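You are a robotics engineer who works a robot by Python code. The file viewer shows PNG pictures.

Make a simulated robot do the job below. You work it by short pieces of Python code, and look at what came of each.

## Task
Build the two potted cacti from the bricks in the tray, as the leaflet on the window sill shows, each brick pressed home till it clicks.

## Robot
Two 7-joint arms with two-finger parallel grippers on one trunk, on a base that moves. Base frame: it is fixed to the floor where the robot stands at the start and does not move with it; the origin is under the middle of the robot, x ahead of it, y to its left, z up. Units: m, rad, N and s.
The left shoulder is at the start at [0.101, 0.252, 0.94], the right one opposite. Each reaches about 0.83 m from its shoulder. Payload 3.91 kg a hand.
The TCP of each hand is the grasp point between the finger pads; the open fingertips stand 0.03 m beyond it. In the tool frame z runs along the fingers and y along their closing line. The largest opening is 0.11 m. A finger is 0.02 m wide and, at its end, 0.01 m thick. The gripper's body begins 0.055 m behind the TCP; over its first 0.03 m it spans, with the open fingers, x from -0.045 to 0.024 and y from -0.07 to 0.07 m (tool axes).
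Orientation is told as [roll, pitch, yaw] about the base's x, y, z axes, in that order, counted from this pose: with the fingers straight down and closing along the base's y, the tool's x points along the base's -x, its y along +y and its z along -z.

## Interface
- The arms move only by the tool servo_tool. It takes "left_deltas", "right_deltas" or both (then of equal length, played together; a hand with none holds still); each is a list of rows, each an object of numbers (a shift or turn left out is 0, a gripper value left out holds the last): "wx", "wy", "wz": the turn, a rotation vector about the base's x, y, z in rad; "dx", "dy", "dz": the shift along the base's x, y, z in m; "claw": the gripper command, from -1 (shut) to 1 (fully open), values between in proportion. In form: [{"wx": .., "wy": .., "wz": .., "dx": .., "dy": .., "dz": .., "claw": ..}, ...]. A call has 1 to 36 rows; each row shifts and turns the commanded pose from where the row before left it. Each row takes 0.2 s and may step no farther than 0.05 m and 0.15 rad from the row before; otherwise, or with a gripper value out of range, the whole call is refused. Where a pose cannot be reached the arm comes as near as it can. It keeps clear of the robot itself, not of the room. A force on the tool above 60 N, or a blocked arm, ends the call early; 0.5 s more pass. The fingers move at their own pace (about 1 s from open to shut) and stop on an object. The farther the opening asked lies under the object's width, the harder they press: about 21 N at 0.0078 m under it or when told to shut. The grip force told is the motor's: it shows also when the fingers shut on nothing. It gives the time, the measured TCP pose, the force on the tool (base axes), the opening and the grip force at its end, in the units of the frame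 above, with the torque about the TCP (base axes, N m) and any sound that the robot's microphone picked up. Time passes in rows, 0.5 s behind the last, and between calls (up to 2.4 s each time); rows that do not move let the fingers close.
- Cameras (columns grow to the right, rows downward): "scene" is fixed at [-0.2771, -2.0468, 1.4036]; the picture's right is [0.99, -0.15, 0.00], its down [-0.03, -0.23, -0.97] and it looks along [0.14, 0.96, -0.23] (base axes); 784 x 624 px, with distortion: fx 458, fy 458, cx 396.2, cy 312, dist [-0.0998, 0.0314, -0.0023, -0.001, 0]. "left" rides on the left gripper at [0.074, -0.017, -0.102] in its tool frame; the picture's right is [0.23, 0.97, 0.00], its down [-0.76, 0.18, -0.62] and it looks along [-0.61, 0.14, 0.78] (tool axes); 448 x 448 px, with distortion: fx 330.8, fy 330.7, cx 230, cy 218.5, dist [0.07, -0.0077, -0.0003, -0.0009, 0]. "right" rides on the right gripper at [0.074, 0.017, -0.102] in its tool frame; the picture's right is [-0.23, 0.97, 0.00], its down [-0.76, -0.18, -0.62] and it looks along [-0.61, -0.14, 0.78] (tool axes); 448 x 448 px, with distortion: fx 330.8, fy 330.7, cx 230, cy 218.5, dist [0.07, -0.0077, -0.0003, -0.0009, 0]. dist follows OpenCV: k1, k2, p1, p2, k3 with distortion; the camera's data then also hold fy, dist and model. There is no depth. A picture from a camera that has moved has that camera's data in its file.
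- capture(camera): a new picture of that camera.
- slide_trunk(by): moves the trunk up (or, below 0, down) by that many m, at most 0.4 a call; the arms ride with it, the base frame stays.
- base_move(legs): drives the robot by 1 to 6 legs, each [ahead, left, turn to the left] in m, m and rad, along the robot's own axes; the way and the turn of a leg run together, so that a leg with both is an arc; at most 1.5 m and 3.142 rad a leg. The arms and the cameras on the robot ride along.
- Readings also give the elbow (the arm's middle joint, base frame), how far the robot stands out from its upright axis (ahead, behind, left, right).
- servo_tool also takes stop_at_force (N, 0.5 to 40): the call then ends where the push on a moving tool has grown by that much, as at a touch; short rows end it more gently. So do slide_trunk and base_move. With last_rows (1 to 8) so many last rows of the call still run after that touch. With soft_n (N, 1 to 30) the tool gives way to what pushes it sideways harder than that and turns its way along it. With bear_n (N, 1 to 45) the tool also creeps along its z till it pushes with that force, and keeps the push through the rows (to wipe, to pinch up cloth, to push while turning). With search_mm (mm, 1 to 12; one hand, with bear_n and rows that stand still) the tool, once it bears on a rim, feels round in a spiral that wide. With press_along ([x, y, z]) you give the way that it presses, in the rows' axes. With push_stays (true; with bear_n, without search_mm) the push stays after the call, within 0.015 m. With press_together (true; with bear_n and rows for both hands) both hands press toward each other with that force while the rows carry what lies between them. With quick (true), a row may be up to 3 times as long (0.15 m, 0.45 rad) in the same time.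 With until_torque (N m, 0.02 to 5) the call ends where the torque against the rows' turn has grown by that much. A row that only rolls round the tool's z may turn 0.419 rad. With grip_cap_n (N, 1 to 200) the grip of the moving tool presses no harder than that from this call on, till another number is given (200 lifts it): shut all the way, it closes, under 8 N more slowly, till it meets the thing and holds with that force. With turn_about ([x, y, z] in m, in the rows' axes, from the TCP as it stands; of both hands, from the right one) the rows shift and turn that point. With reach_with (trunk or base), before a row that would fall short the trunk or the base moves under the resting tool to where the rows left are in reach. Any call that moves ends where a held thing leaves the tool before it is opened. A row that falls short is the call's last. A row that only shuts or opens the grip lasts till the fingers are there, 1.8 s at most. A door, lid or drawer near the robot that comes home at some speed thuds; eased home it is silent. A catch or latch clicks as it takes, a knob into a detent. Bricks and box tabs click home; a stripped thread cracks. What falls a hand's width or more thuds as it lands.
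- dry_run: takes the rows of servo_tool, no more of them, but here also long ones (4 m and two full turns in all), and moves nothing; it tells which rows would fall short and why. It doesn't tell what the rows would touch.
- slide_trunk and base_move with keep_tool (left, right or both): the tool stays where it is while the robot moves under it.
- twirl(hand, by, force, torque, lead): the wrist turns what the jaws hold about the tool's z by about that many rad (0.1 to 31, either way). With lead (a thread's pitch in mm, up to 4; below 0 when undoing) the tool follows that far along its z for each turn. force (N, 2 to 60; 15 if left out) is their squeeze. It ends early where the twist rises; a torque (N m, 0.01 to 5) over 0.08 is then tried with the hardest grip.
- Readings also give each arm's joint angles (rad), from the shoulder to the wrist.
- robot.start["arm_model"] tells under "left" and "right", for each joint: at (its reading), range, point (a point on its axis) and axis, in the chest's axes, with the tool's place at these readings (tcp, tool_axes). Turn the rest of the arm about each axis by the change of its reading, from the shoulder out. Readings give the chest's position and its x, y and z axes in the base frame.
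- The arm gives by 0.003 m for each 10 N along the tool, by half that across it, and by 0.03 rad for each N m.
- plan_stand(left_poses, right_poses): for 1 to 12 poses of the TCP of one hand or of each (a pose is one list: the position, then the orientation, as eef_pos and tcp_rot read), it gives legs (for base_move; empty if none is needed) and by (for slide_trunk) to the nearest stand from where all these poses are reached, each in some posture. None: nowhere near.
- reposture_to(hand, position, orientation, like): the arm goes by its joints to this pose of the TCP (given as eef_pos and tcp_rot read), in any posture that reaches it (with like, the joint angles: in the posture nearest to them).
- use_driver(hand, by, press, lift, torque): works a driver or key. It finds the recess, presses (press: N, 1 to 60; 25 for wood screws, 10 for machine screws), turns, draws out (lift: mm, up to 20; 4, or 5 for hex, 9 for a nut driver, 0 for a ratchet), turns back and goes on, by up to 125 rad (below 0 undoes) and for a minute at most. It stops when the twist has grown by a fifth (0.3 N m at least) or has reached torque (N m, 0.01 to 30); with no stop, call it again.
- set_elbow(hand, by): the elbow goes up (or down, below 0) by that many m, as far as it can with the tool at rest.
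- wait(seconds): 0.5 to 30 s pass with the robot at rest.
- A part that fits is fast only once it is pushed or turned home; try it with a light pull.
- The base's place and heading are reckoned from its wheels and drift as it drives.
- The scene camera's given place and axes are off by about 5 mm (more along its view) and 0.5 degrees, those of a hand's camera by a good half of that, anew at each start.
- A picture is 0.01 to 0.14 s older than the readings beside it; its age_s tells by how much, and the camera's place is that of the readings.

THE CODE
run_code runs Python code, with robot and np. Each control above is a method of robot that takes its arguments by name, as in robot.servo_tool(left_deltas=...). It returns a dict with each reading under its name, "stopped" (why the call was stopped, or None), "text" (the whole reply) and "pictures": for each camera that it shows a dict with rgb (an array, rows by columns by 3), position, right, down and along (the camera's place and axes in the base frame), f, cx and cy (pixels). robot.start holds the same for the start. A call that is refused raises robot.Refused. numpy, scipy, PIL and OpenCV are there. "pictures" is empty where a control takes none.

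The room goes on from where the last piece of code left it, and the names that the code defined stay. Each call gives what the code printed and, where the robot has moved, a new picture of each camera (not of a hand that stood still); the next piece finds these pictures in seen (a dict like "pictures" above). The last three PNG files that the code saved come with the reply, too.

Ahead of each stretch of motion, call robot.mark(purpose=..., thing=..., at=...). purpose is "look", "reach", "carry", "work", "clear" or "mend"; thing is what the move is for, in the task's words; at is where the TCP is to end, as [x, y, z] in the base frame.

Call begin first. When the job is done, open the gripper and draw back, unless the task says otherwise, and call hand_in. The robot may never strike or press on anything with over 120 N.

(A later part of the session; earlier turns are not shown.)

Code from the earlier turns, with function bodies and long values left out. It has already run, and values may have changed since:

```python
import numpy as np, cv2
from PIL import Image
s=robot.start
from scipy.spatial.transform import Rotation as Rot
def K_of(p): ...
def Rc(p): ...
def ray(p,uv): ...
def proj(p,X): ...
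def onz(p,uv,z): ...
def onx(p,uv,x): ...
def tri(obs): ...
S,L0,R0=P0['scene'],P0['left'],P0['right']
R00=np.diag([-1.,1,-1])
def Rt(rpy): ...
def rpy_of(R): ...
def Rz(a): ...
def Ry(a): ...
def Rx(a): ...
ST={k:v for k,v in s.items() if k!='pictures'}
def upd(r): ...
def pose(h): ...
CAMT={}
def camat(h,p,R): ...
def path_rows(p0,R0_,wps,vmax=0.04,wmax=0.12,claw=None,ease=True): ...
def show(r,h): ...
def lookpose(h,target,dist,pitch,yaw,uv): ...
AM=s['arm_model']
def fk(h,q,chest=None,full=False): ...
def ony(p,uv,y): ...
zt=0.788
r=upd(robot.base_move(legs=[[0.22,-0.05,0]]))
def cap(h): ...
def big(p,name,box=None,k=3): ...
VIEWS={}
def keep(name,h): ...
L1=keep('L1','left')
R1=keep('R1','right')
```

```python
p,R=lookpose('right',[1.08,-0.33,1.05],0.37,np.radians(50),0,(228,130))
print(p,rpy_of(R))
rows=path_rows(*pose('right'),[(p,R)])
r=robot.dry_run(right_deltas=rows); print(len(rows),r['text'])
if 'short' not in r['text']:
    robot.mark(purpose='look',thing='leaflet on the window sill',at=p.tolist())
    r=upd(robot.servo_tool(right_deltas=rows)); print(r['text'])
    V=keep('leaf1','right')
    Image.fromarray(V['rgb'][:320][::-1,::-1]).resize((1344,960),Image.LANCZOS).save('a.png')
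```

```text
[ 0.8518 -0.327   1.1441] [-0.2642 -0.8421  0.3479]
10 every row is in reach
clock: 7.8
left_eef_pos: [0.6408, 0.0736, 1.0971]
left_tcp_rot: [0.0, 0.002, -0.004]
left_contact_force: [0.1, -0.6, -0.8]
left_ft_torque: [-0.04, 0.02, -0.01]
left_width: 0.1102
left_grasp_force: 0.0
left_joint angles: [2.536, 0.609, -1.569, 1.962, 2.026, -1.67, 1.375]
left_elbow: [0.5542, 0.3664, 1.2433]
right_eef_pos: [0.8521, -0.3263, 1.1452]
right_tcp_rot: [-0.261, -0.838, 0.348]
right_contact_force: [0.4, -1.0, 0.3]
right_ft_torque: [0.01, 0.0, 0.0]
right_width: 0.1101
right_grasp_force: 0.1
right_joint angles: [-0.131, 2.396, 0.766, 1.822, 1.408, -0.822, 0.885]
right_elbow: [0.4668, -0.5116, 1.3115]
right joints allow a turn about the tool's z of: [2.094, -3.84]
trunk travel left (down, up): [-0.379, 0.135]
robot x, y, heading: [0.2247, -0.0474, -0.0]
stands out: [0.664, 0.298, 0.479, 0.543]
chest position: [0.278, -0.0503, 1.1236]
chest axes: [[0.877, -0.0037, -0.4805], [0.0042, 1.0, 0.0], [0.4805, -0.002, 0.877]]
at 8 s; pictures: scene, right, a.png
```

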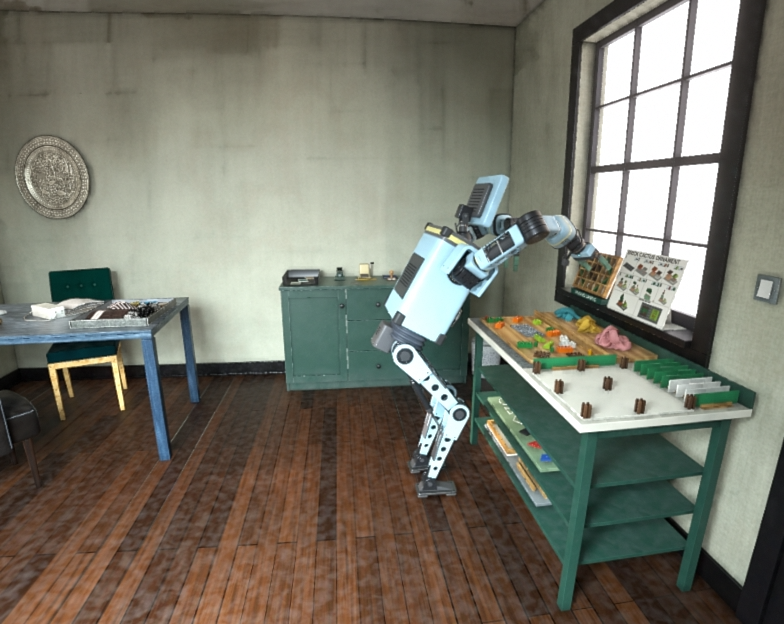

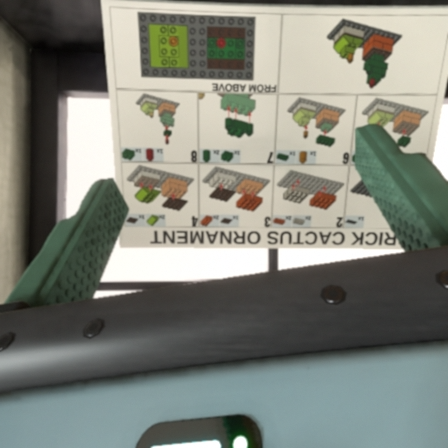

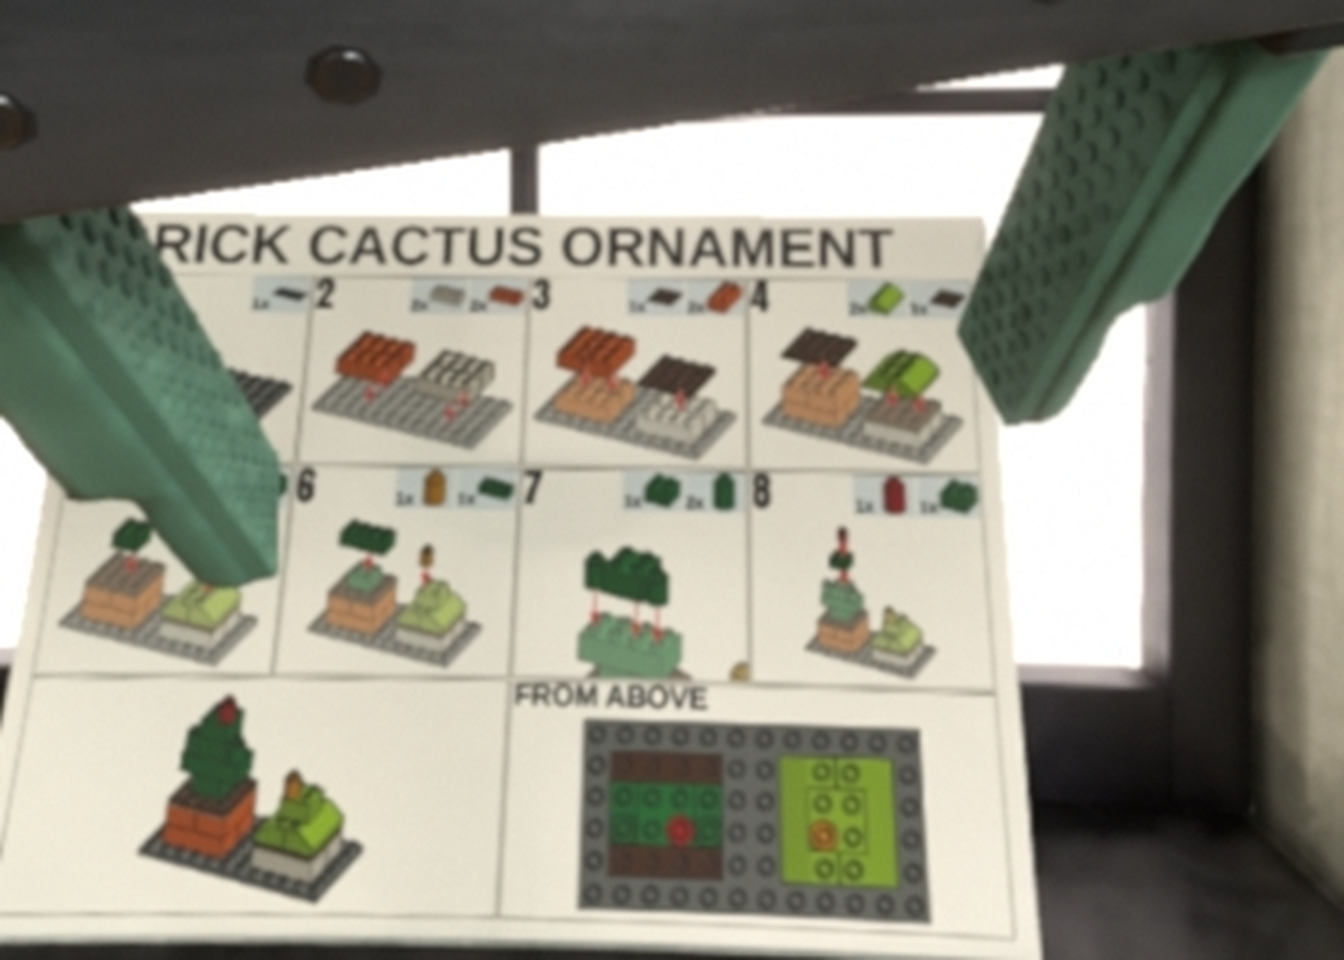

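```python
V=VIEWS['leaf1']
def unflip(u,v): return (447.5-(u+0.5)/3+0.0,319.5-(v+0.5)/3)
TR=tri([(S,(688,261)),(V,unflip(981,218))]); BR=tri([(S,(663,330)),(V,unflip(1042,962))])
print(TR,BR)
print(tri([(S,(560+228/9*0+ 745/9,235+605/9)),(V,unflip(585,720))]))
print(tri([(S,(560+870/9,235+800/9)),(V,unflip(930,922))]))
print(tri([(S,(560+570/9,235+680/9)),(V,unflip(317,902))]))
print(tri([(S,(560+1088/9,235+228/9)),(V,unflip(892,229))]))
Image.fromarray(V['rgb'][:320][::-1,::-1][85:235,95:335]).resize((1440,900),Image.BICUBIC).save('a.png')
Image.fromarray(V['rgb'][:320][::-1,::-1][220:315,30:330]).resize((1500,475),Image.BICUBIC).save('b.png')
```

```text
(array([ 1.1532, -0.4667,  1.181 ]), [array([-0. ,  0.9]), array([0.4, 3. ])]) (array([ 1.083 , -0.4649,  0.9028]), [array([ 0.8, -1. ]), array([-0.2, -6. ])])
(array([ 1.0943, -0.3011,  0.9836]), [array([ 0.4, -0.7]), array([ 0.4, -3.3])])
(array([ 1.0806, -0.4249,  0.9181]), [array([ 0.7, -0.9]), array([ 0. , -5.1])])
(array([ 1.072 , -0.2074,  0.9273]), [array([ 1.2, -1.2]), array([ 3. , -8.7])])
(array([ 1.1521, -0.4287,  1.1777]), [array([-0. ,  1.2]), array([0.5, 3.9])])
at 8 s; pictures: a.png, b.png
```

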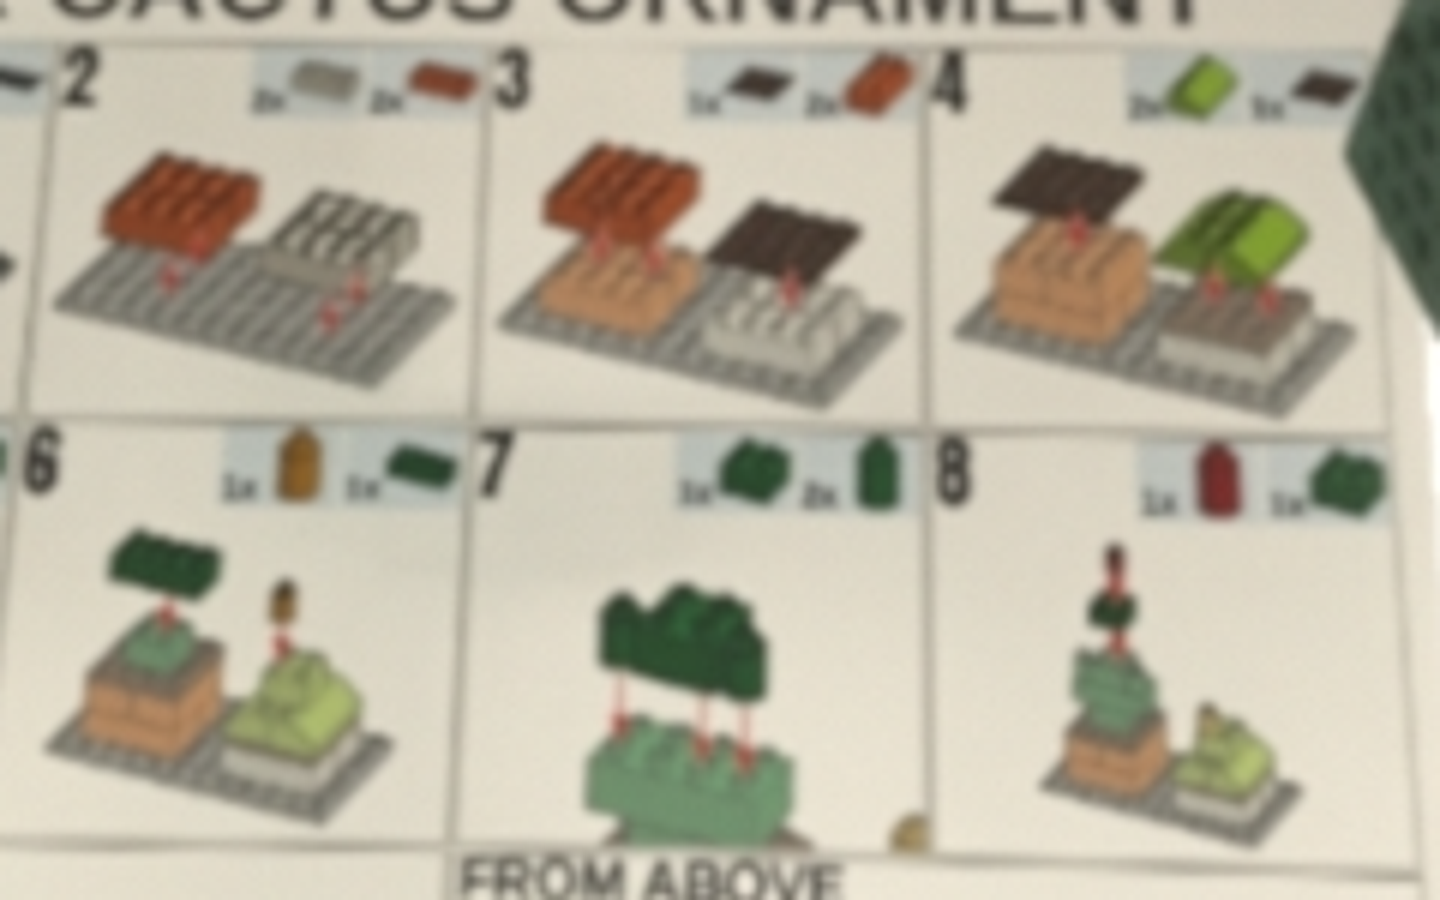

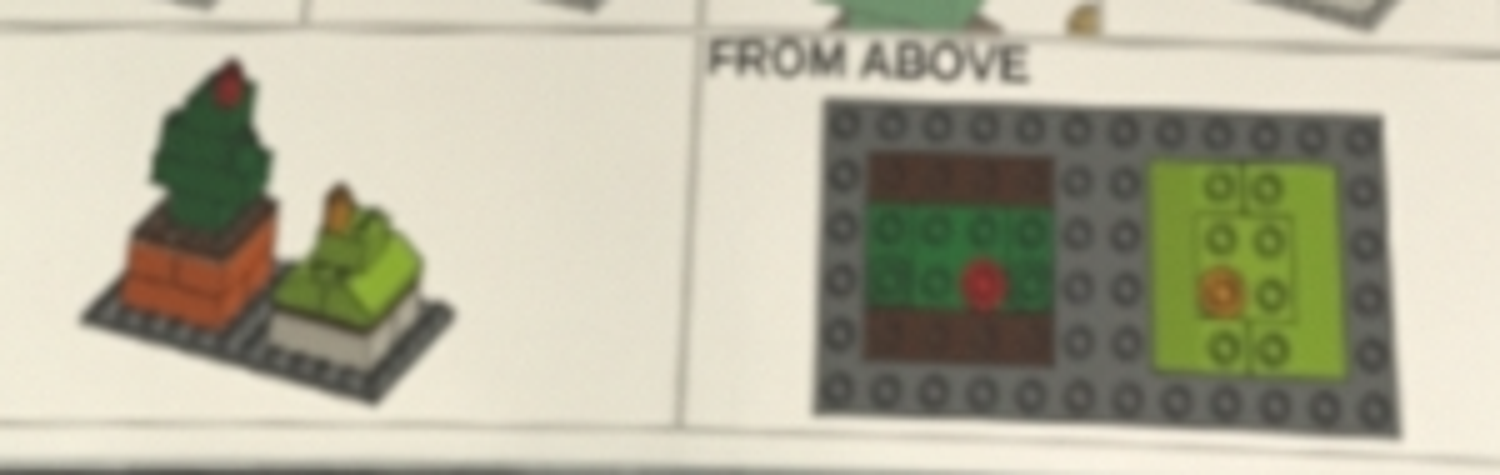

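```python
nL=np.array([1.181-0.9028,0,-(1.1532-1.083)]); nL/=np.linalg.norm(nL); pL=np.array([1.085,-0.3,0.92])
def onpl(p,uv,p0,n):
    d=ray(p,uv); t=((p0-p['position'])@n)/(d@n); return p['position']+d*t[:,None]
V=VIEWS['leaf1']
for n,uv in dict(s7=(627,600),top=(665,815),s2=(410,390),s3=(630,390),s5=(150,600),s6=(390,600),s8=(860,600),fin=(250,800)).items(): print(n,onpl(V,[unflip(*uv)],pL,nL))
p,R=lookpose('right',[1.108,-0.295,1.015],0.215,np.radians(55),0,(222,122))
print(p,rpy_of(R))
for sy in(-1,1):
    tip=p+R@np.array([0,0.065*sy,0.03]); print('tip clearance',(pL-tip)@nL)
c=camat('right',p,R)
uu,vv=np.meshgrid(np.arange(448),np.arange(448)); X=onpl(c,np.c_[uu.ravel(),vv.ravel()],pL,nL); m=proj(V,X).reshape(448,448,2).astype(np.float32)
w=cv2.remap(V['rgb'],m[...,0],m[...,1],cv2.INTER_LINEAR)
Image.fromarray(((w*0.7+V['rgb']*0.3).astype(np.uint8))[:320][::-1,::-1]).resize((896,640)).save('a.png')
rows=path_rows(*pose('right'),[(p,R)],vmax=0.035)
r=robot.dry_run(right_deltas=rows); print(len(rows),r['text'])
```

```text
s7 [[ 1.1117 -0.3168  1.026 ]]
top [[ 1.0933 -0.3313  0.9529]]
s2 [[ 1.132  -0.2274  1.1061]]
s3 [[ 1.1319 -0.3176  1.1059]]
s5 [[ 1.1122 -0.1327  1.0277]]
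s6 [[ 1.1119 -0.2244  1.0265]]
s8 [[ 1.1118 -0.4077  1.0263]]
fin [[ 1.0949 -0.1779  0.9592]]
[ 1.0254 -0.2891  1.0628] [-0.3135 -0.9236  0.386 ]
tip clearance 0.059412726700139404
tip clearance 0.06991031926241723
8 right hand would fall short: row 7, 8 (row 7: joint 2 at its end (1 is at the shoulder); short by 0.016 m and 0.0 rad; another posture of the arm reaches the last pose; with reach_with the robot looks for a place from which the rows are in reach)
at 8 s; pictures: scene, a.png
```

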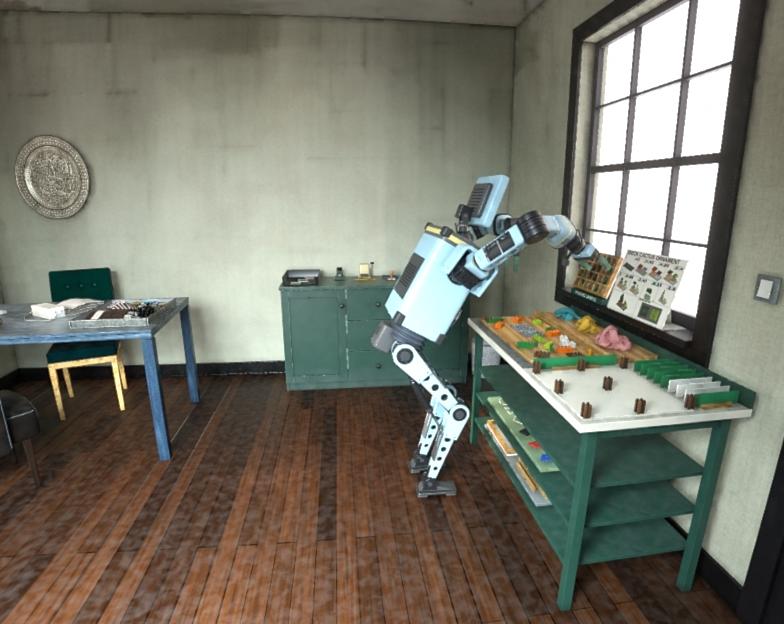

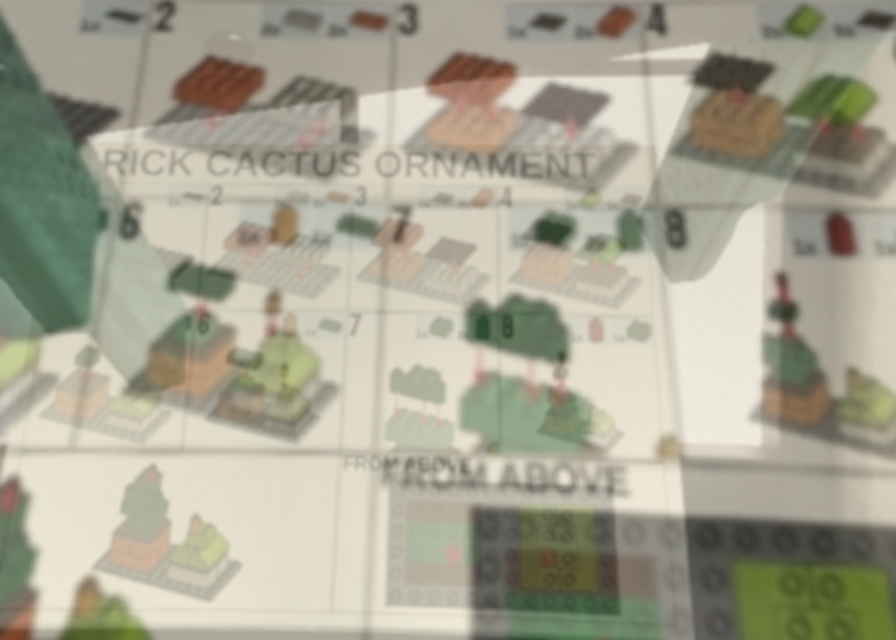

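```python
from scipy.optimize import least_squares
LIM=np.array(AM['left']['range'])
def ik(h,p,R,q0,w=0.02,qref=None,margin=0.03):
    q0=np.clip(np.array(q0,float),LIM[:,0]+margin+1e-3,LIM[:,1]-margin-1e-3)
    qr=q0 if qref is None else np.array(qref)
    def f(q):
        P,T=fk(h,q)
        return np.r_[(P-p)*10,Rot.from_matrix(T@R.T).as_rotvec()*2,w*(q-qr)]
    o=least_squares(f,q0,bounds=(LIM[:,0]+margin,LIM[:,1]-margin),xtol=1e-6,ftol=1e-8)
    P,T=fk(h,o.x)
    return o.x,np.linalg.norm(P-p),Rot.from_matrix(T@R.T).magnitude()
for tgt,dist,pit,yaw in [([1.104,-0.315,0.997],0.225,52,0),([1.104,-0.31,0.997],0.225,52,5),([1.104,-0.305,0.997],0.215,52,10),([1.104,-0.305,0.997],0.215,56,10)]:
    p,R=lookpose('right',tgt,dist,np.radians(pit),np.radians(yaw),(222,122))
    rows=path_rows(*pose('right'),[(p,R)],vmax=0.035)
    r=robot.dry_run(right_deltas=rows); print(p,len(rows),r['text'][:200],[round((pL-p-R@np.array([0,0.065*sy,0.03]))@nL,3) for sy in(-1,1)])
    print(ik('right',p,R,ST['right_joint angles']))
```

```text
[ 1.0144 -0.3089  1.0517] 8 right hand would fall short: row 8 (row 8: joint 2 at its end (1 is at the shoulder); short by 0.01 m and 0.0 rad; another posture of the arm reaches the last pose; with reach_with the robot looks for [np.float64(0.067), np.float64(0.079)]
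(array([-0.9788,  2.5356,  1.5665,  1.2147,  1.0215, -0.8864,  0.5668]), np.float64(0.010671828063346465), 0.03772366542060365)
[ 1.0142 -0.3117  1.0517] 8 every row is in reach [np.float64(0.062), np.float64(0.085)]
(array([-0.9741,  2.5356,  1.5629,  1.1741,  1.1227, -0.839 ,  0.4242]), np.float64(0.006082092120983013), 0.02076166461734184)
[ 1.0242 -0.3131  1.049 ] 8 right hand would fall short: row 8 (row 8: joint 2 at its end (1 is at the shoulder); short by 0.006 m and 0.0 rad; another posture of the arm reaches the last pose; with reach_with the robot looks fo [np.float64(0.047), np.float64(0.08)]
(array([-0.9846,  2.5356,  1.5657,  1.1185,  1.2378, -0.7664,  0.2523]), np.float64(0.009272876876063485), 0.029699467682330703)
[ 1.0208 -0.3137  1.0433] 8 every row is in reach [np.float64(0.049), np.float64(0.08)]
(array([-0.9815,  2.5356,  1.5195,  1.1322,  1.1856, -0.7003,  0.3243]), np.float64(0.0009625077196327396), 0.002859135928023581)
at 8 s; pictures: scene
```

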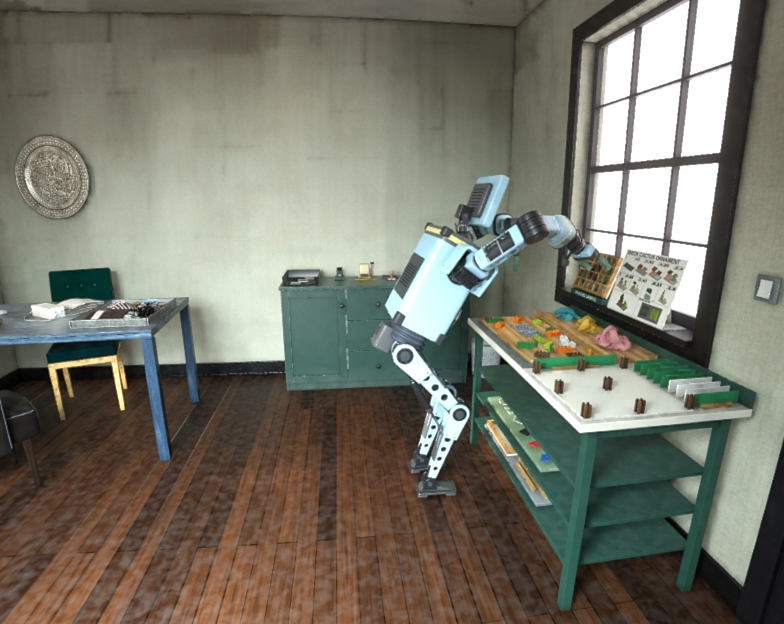

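```python
p,R=lookpose('right',[1.104,-0.31,0.997],0.225,np.radians(52),np.radians(5),(222,122))
rows=path_rows(*pose('right'),[(p,R)],vmax=0.035)
robot.mark(purpose='look',thing='leaflet on the window sill',at=p.tolist())
r=upd(robot.servo_tool(right_deltas=rows)); show(r,'right')
V=keep('leaf2','right')
Image.fromarray(V['rgb'][:320][::-1,::-1]).resize((1344,960),Image.LANCZOS).save('a.png')
```

```text
right t 9.9 pos [1.0124, -0.3128, 1.0505] rot [-0.29, -0.873, 0.45] F [0.2, -0.4, -0.2] T [0.01, 0.03, -0.02] w 0.1101 g 0.1 q [-0.932, 2.562, 1.482, 1.134, 1.175, -0.824, 0.428] stop None
at 10 s; pictures: scene, right, a.png
```

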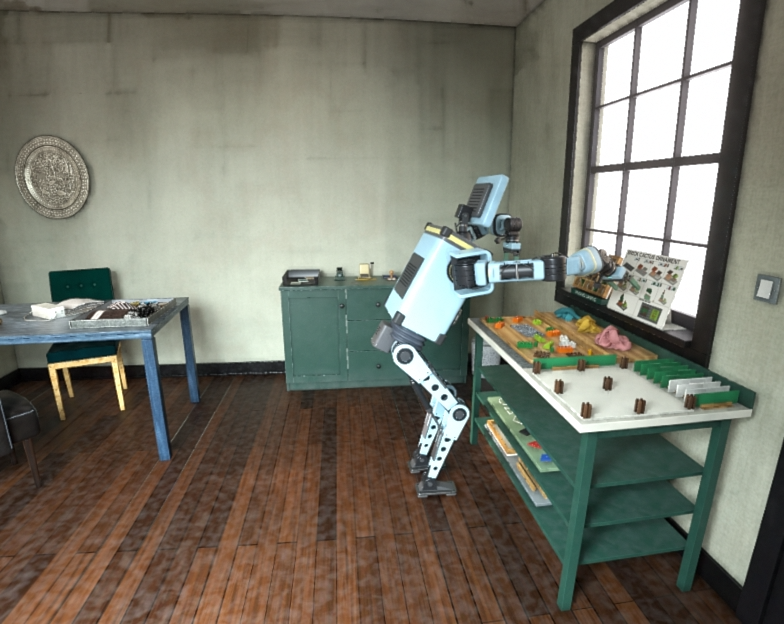

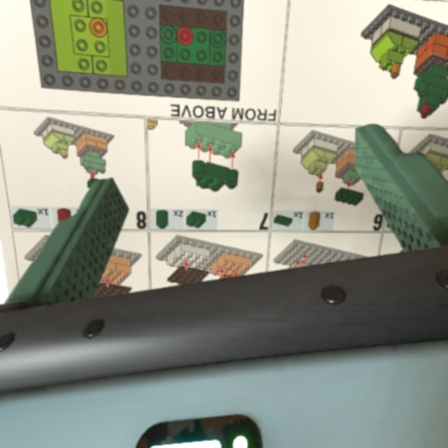

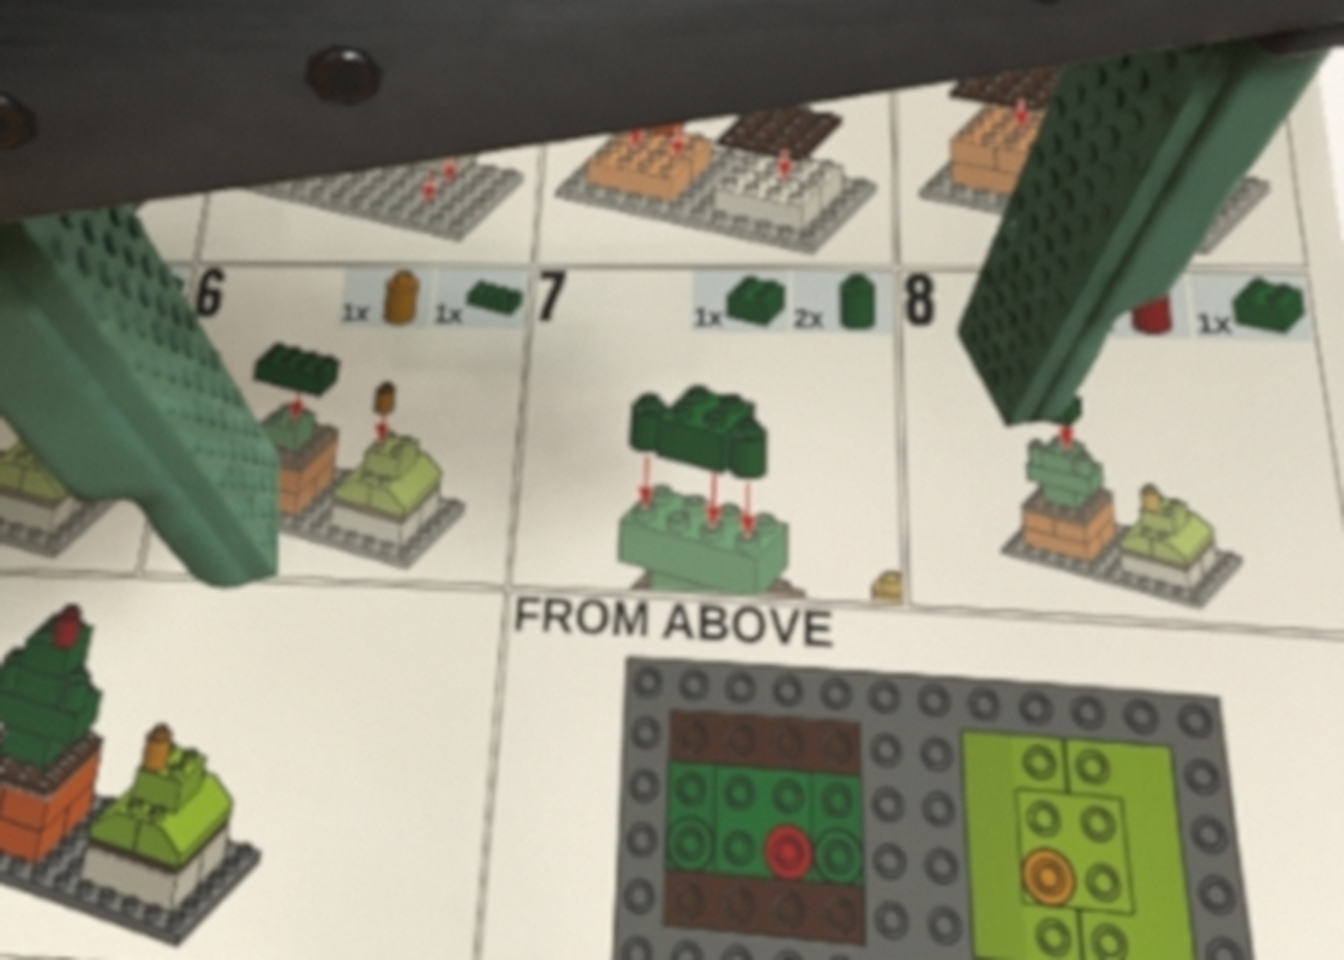

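```python
for n,V in VIEWS.items():
    p,R=V['tcp']; print(n,R.T@(V['position']-p),Rot.from_matrix((Rc(V)@R)@CAMT[V['hand']][1].T).as_rotvec(), V['age_s'])
V=VIEWS['L1']
from scipy import ndimage as ndi
g=V['rgb'].astype(float).mean(2)
H,_=cv2.findHomography(np.array([[0,0],[11,0],[11,5],[0,5]],float),(np.array([[672,182],[190,68],[215,292],[638,378]])+0.5)/3-0.5)
ij=np.array([[i,j] for i in range(12) for j in range(6)],float)
uv=cv2.perspectiveTransform(ij[None],H)[0]
dog=ndi.gaussian_filter(g,3)-ndi.gaussian_filter(g,1.2)
def peak(im,u,v,r=3):
    iu,iv=int(round(u)),int(round(v)); w=im[iv-r:iv+r+1,iu-r:iu+r+1]; a,b=np.unravel_index(w.argmax(),w.shape); y,x=iv-r+a,iu-r+b
    dx=(im[y,x-1]-im[y,x+1])/(2*(im[y,x-1]-2*im[y,x]+im[y,x+1])); dy=(im[y-1,x]-im[y+1,x])/(2*(im[y-1,x]-2*im[y,x]+im[y+1,x]))
    return x+dx,y+dy
uv=np.array([peak(dog,*a) for a in uv])
PIT=0.016
loc=np.c_[(ij[:,1]-2.5)*PIT,-(ij[:,0]-5.5)*PIT,np.zeros(72)]
def f(x): return (proj(V,loc@(Rz(x[3])).T+x[:3])-uv).ravel()
o=least_squares(f,[0.69,0,0.79,0]); print(o.x,np.sqrt((o.fun**2).mean()))
def f(x): return (proj(V,loc@(Rot.from_euler('xyz',[x[4],x[5],x[3]]).as_matrix()).T+x[:3])-uv).ravel()
o=least_squares(f,[0.69,0,0.79,0,0,0]); print(o.x,np.sqrt((o.fun**2).mean()))
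big(V,'a.png',(45,0,245,140),7)
big(VIEWS['R1'],'b.png',(155,0,448,200),5)
```

```text
L1 [ 0.0738 -0.0164 -0.1022] [ 0.0015  0.0025 -0.0019] 0.044
R1 [ 0.0739  0.015  -0.1019] [-0.0002  0.0004 -0.0012] 0.054
leaf1 [ 0.074   0.0166 -0.103 ] [ 0.0015  0.002  -0.0015] 0.052
leaf2 [ 0.0734  0.0153 -0.1021] [ 0.0023  0.0002 -0.0021] 0.024
[ 0.7087 -0.015   0.7794  0.0254] 0.13213771860032575
[ 0.7087 -0.015   0.7792  0.0246 -0.0033 -0.0006] 0.13005678984128885
at 10 s; pictures: a.png, b.png
```

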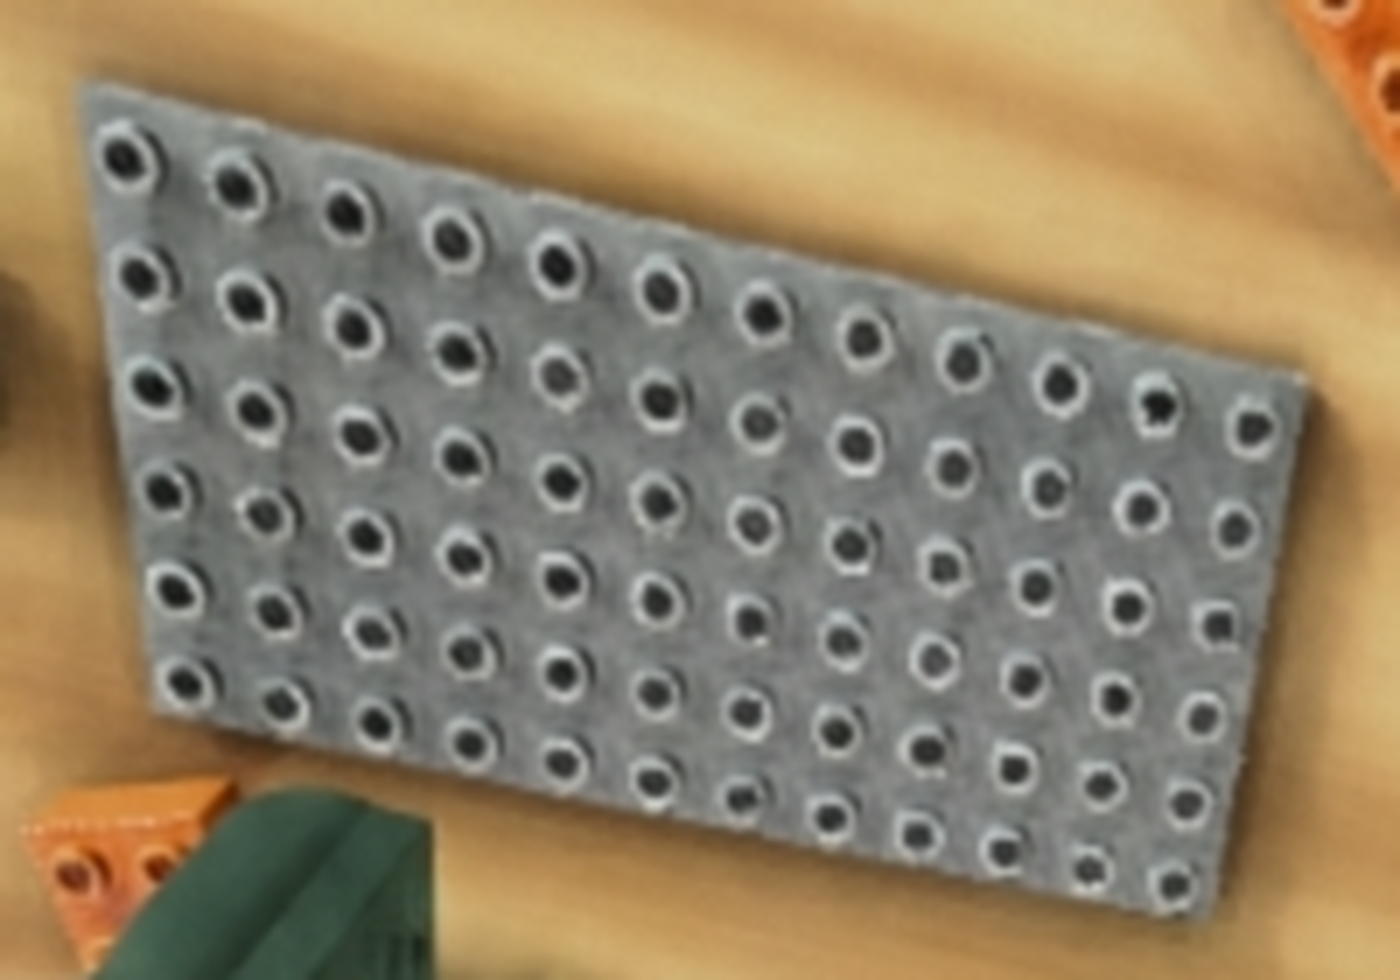

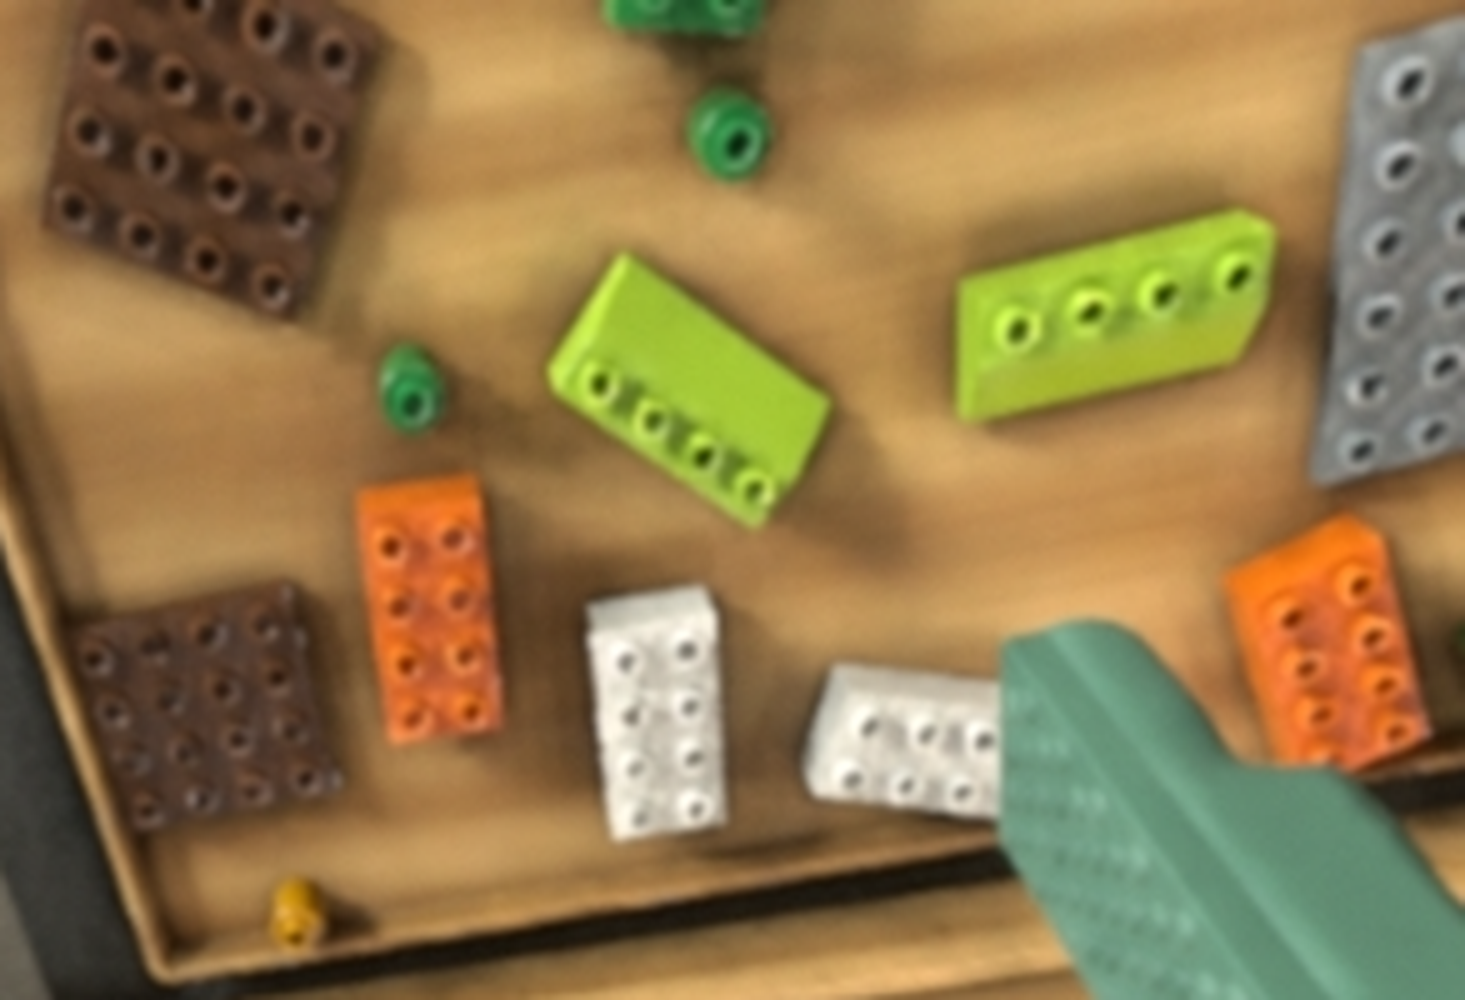

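```python
L1b=keep('L1b','left')
for n in('L1','L1b'):
    V=VIEWS[n]; print(n,V['position'],V['right'],V['down'],V['along'],V['tcp'][0])
def dogim(V,s1=1.2,s2=3):
    g=V['rgb'].astype(float).mean(2); return ndi.gaussian_filter(g,s2)-ndi.gaussian_filter(g,s1)
V=L1b; d=dogim(V); uvb=np.array([peak(d,*a) for a in uv]); print('shift px',(uvb-uv).mean(0),(uvb-uv).std(0))
# two views: R1 and L1
V=VIEWS['R1']; d=dogim(V)
pts=(np.array([(1408,82),(1398,166),(1387,243),(1378,315),(1367,386),(1357,451)])+0.5)/5-0.5+[155,0]
pr=np.array([peak(d,*a) for a in pts])
X=np.array([tri([(V,pr[j]),(VIEWS['L1'],uv[66+j])])[0] for j in range(6)]); print(X, np.linalg.norm(X[-1]-X[0])/5)
print(tri([(V,pr[0]),(VIEWS['L1'],uv[66])])[1])
d=dogim(L0,1.0,2.5)
c0=[peak(d,*((np.array(a)+0.5)/3-0.5),r=2) for a in [(483,613),(475,722)]]
print(tri([(L0,c0[0]),(VIEWS['L1'],uv[0])]),tri([(L0,c0[1]),(VIEWS['L1'],uv[5])]))
```

```text
L1 [0.5674 0.0573 1.1989] [-0.2226  0.9749 -0.0007] [0.7625 0.1746 0.623 ] [ 0.6075  0.1382 -0.7822] [0.6411 0.0734 1.0966]
L1b [0.5664 0.057  1.1997] [-0.222   0.9751 -0.0003] [0.7621 0.1738 0.6238] [ 0.6082  0.1382 -0.7817] [0.6405 0.0732 1.0976]
shift px [ 0.053  -0.0138] [0.1386 0.1056]
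[[ 0.6757 -0.1065  0.7746]
 [ 0.6921 -0.1059  0.7743]
 [ 0.7084 -0.1056  0.774 ]
 [ 0.7245 -0.1052  0.7741]
 [ 0.7405 -0.1049  0.7742]
 [ 0.7565 -0.1046  0.7738]] 0.01617308378299734
[array([ 0.2, -3.6]), array([-0. ,  3.6])]
(array([0.6675, 0.0722, 0.7746]), [array([-0.1, -0. ]), array([0.1, 0.1])]) (array([0.7476, 0.0743, 0.7764]), [array([-0.1, -0. ]), array([0.1, 0.1])])
at 10 s; pictures: none, as the robot has not moved
```

```python
def z3(a): return (np.array(a,float)+0.5)/3-0.5
def z5(a): return (np.array(a,float)+0.5)/5-0.5+[155,0]
def fit2d(X,loc):
    X=np.array(X)[:,:2]; loc=np.array(loc,float)*PIT
    a=X-X.mean(0); b=loc-loc.mean(0); th=np.arctan2((b[:,0]*a[:,1]-b[:,1]*a[:,0]).sum(),(a*b).sum())
    c=X.mean(0)-Rz(th)[:2,:2]@loc.mean(0)
    return np.r_[c,th],np.abs(loc@Rz(th)[:2,:2].T+c-X).max()
L1=VIEWS['L1'];R1=VIEWS['R1']
zb=0.792
ROUGH={}
def rough(n,V,uv,loc,z=zb,off=(0,0)):
    X=onz(V,uv,z)
    if len(X)==1: ROUGH[n]=np.r_[X[0,:2]+off,0]; print(n,ROUGH[n]); return
    q,e=fit2d(X,loc); q[:2]+=off; ROUGH[n]=q; print(n,q[:2],round(np.degrees(q[2]),1),round(e*1000,1))
# local x = long axis; picture (default) : down=+x, right=+y
rough('o2',L1,z3([(815,386),(852,370),(857,476),(892,461)]),[(-1.5,-.5),(-1.5,.5),(1.5,-.5),(1.5,.5)])
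rough('g2',L1,z3([(935,156),(979,145),(938,201),(981,190)]),[(-.5,-.5),(-.5,.5),(.5,-.5),(.5,.5)])
rough('g1',L1,z3([(998,41),(1043,45)]),[(.5,-.5),(.5,.5)])
rough('red',L1,z3([(1146,26)]),None)
rough('lime',L1,z3([(648,530),(680,530),(647,558),(679,558)]),[(-.5,-.5),(-.5,.5),(.5,-.5),(.5,.5)])
rough('g3',L1,z3([(357,465),(337,498),(372,495)]),[(-.5,.5),(.5,-.5),(.5,.5)])
rough('o1',L1,z3([(735,38),(800,47),(762,80),(772,5)]),[(.5,-.5),(1.5,.5),(1.5,-.5),(.5,.5)])
rough('o4L',L1,z3([(168,376),(205,372)]),[(-1.5,-.5),(-1.5,.5)])
rough('o3',R1,z5([(390,545),(455,538),(412,718),(471,710)]),[(-1.5,-.5),(-1.5,.5),(1.5,-.5),(1.5,.5)])
rough('w1',R1,z5([(627,661),(687,650),(641,817),(696,807)]),[(-1.5,-.5),(-1.5,.5),(1.5,-.5),(1.5,.5)])
rough('w2',R1,z5([(868,726),(985,739),(852,779),(962,791)]),[(-1.5,.5),(.5,.5),(-1.5,-.5),(.5,-.5)])
rough('o4',R1,z5([(1290,617),(1358,585),(1317,714),(1396,731)]),[(-1.5,-.5),(-1.5,.5),(.5,-.5),(1.5,.5)])
# slopes: studs on local +y side
rough('l1',R1,z5([(600,384),(756,490)]),[(1.5,.5),(-1.5,.5)])
rough('l2',R1,z5([(1017,330),(1236,275)]),[(-1.5,.5),(1.5,.5)])
rough('b1',R1,z5([(104,50),(311,134),(73,208),(272,286)]),[(-.5,-1.5),(-.5,1.5),(1.5,-1.5),(1.5,1.5)],z=zb-0.013)
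rough('b2',R1,z5([(96,659),(264,625),(146,808),(305,777)]),[(-1.5,-1.5),(-1.5,1.5),(1.5,-1.5),(1.5,1.5)],z=zb-0.013)
rough('c1',R1,z5([(738,143)]),None); rough('c2',R1,z5([(412,402)]),None); rough('yel',R1,z5([(297,936)]),None)
rough('g4',R0,z3([(820,462),(852,462),(812,547),(842,549)]),[(-1.5,-.5),(-1.5,.5),(1.5,-.5),(1.5,.5)])
print('tray',onz(R1,z5([(160,975),(0,500),(1000,835)]),0.78),onz(L1,z3([(885,635),(1200,5),(310,520)]),0.78),onz(R0,z3([(430,462),(1340,283)]),0.78),onz(L0,z3([(857,475)]),0.78))
def topview(V,z,x0=0.5,x1=0.87,y0=-0.48,y1=0.27,res=0.0005):
    xs=np.arange(x1,x0,-res); ys=np.arange(y1,y0,-res); YY,XX=np.meshgrid(ys,xs)
    m=proj(V,np.c_[XX.ravel(),YY.ravel(),np.full(XX.size,z)]).reshape(*XX.shape,2).astype(np.float32)
    return cv2.remap(V['rgb'],m[...,0],m[...,1],cv2.INTER_CUBIC),m
a,ma=topview(L1,0.78); b,mb=topview(R1,0.78); c,mc=topview(L0,0.78); d,md=topview(R0,0.78)
def ok(m): return (m[...,0]>1)&(m[...,0]<446)&(m[...,1]>1)&(m[...,1]<300)
out=np.zeros_like(a); hs=int((0.27+0.125)/0.0005)
for im,m,sl in((c,mc,np.s_[:,:hs]),(d,md,np.s_[:,hs:]),(a,ma,np.s_[:,:hs]),(b,mb,np.s_[:,hs:])):
    k=ok(m)[sl]; out[sl][k]=im[sl][k]
Image.fromarray(out).save('a.png')
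```

```text
o2 [0.7403 0.1703] 40.5 0.6
g2 [0.637 0.175] 26.0 0.4
g1 [0.587  0.1787] 7.6 0.2
red [0.582 0.219 0.   ]
lime [0.8191 0.1009] 11.5 0.6
g3 [ 0.8191 -0.0459] 21.7 0.8
o1 [0.6034 0.0821] 51.4 0.7
o4L [ 0.8054 -0.1025] 20.2 0.1
o3 [ 0.7418 -0.3403] -6.1 0.5
w1 [ 0.7861 -0.2849] -3.1 0.5
w2 [ 0.8124 -0.2103] 69.4 0.4
o4 [ 0.8119 -0.1091] 18.2 0.3
l1 [ 0.7027 -0.2658] -134.8 0.0
l2 [ 0.7117 -0.1692] 89.3 0.3
b1 [ 0.6225 -0.3678] -32.3 0.3
b2 [ 0.7578 -0.4095] -1.3 0.8
c1 [ 0.65   -0.2523  0.    ]
c2 [ 0.6849 -0.3331  0.    ]
yel [ 0.8256 -0.3999  0.    ]
g4 [ 0.5926 -0.2516] -13.4 0.8
tray [[ 0.8373 -0.4481  0.78  ]
 [ 0.6877 -0.4418  0.78  ]
 [ 0.8474 -0.1922  0.78  ]] [[ 0.8556  0.2281  0.78  ]
 [ 0.5734  0.2387  0.78  ]
 [ 0.8518 -0.0661  0.78  ]] [[ 0.5325 -0.4353  0.78  ]
 [ 0.5441 -0.0312  0.78  ]] [[0.542  0.2358 0.78  ]]
at 10 s; pictures: a.png
```

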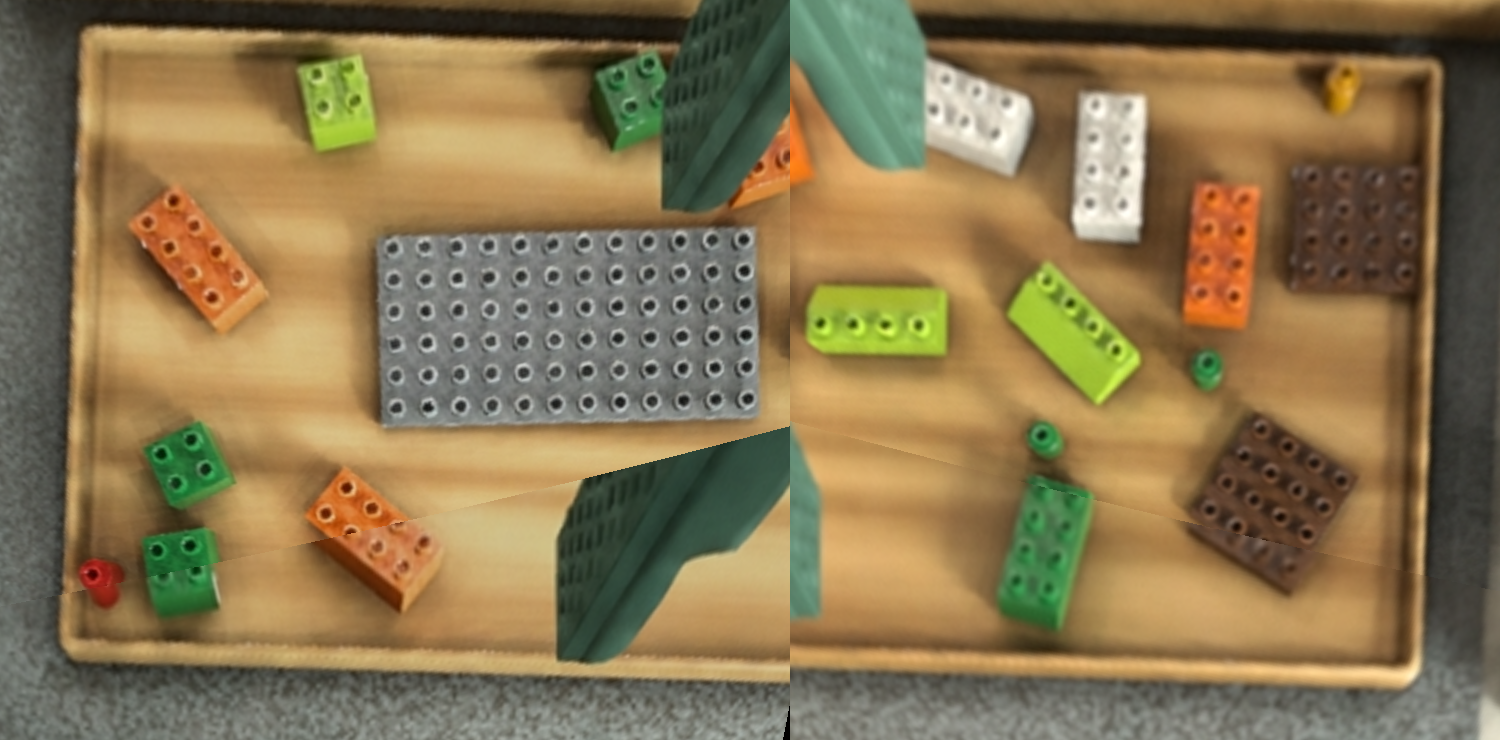

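```python
def Rd(psi): return Rz(psi)@R00
def swivel_family(h,p,R,n=40,seed=0):
    rng=np.random.default_rng(seed); out=[]
    for i in range(n):
        q0=rng.uniform(LIM[:,0],LIM[:,1]); q0[1]=rng.uniform(0,1.4)
        q,e,a=ik(h,p,R,q0,w=0.002)
        if e<5e-4 and a<2e-3: out.append(q)
    return out
for q in sorted(swivel_family('right',np.array([0.81,-0.109,0.87]),Rd(np.radians(18)),30),key=lambda q:q[0]):
    print(np.round(q,2),fk('right',q,full=True)[2][3])
```

```text
[ 1.52  0.05 -0.78  1.25  0.74 -1.98  0.47] [ 0.5898 -0.3002  0.9588]
[ 1.52  0.05 -0.78  1.25  0.74 -1.98  0.47] [ 0.5898 -0.3002  0.9588]
[ 1.52  0.05 -0.78  1.25  0.74 -1.98  0.47] [ 0.5898 -0.3002  0.9588]
[ 1.52  0.05 -0.78  1.25  0.74 -1.98  0.47] [ 0.5898 -0.3002  0.9588]
[ 1.62  0.13 -0.98  1.25  0.96 -1.87  0.57] [ 0.6013 -0.3236  0.9847]
[ 1.7   0.18 -1.13  1.25 -2.04  1.79 -2.52] [ 0.6088 -0.3372  1.0074]
[ 1.73  0.19 -1.18  1.25  1.14 -1.76  0.64] [ 0.6108 -0.3403  1.0146]
[ 1.76  0.21 -1.23  1.25 -1.94  1.72 -2.49] [ 0.6131 -0.344   1.0238]
[ 1.94  0.24 -1.53  1.25 -1.69  1.54 -2.44] [ 0.6218 -0.3534  1.0734]
[ 1.99  0.24 -1.61  1.25 -1.63  1.49 -2.44] [ 0.6231 -0.3534  1.0855]
[ 2.09  0.23 -1.78  1.26 -1.49  1.39 -2.44] [ 0.6249 -0.3501  1.1143]
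[ 2.25  0.17 -2.05  1.26 -1.25  1.21 -2.48] [ 0.6238 -0.3347  1.1587]
[ 2.25  0.17 -2.05  1.26 -1.24  1.21 -2.48] [ 0.6237 -0.334   1.1599]
[ 2.34  0.11 -2.22  1.26 -1.08  1.1  -2.53] [ 0.6204 -0.3179  1.1854]
at 10 s; pictures: none, as the robot has not moved
```

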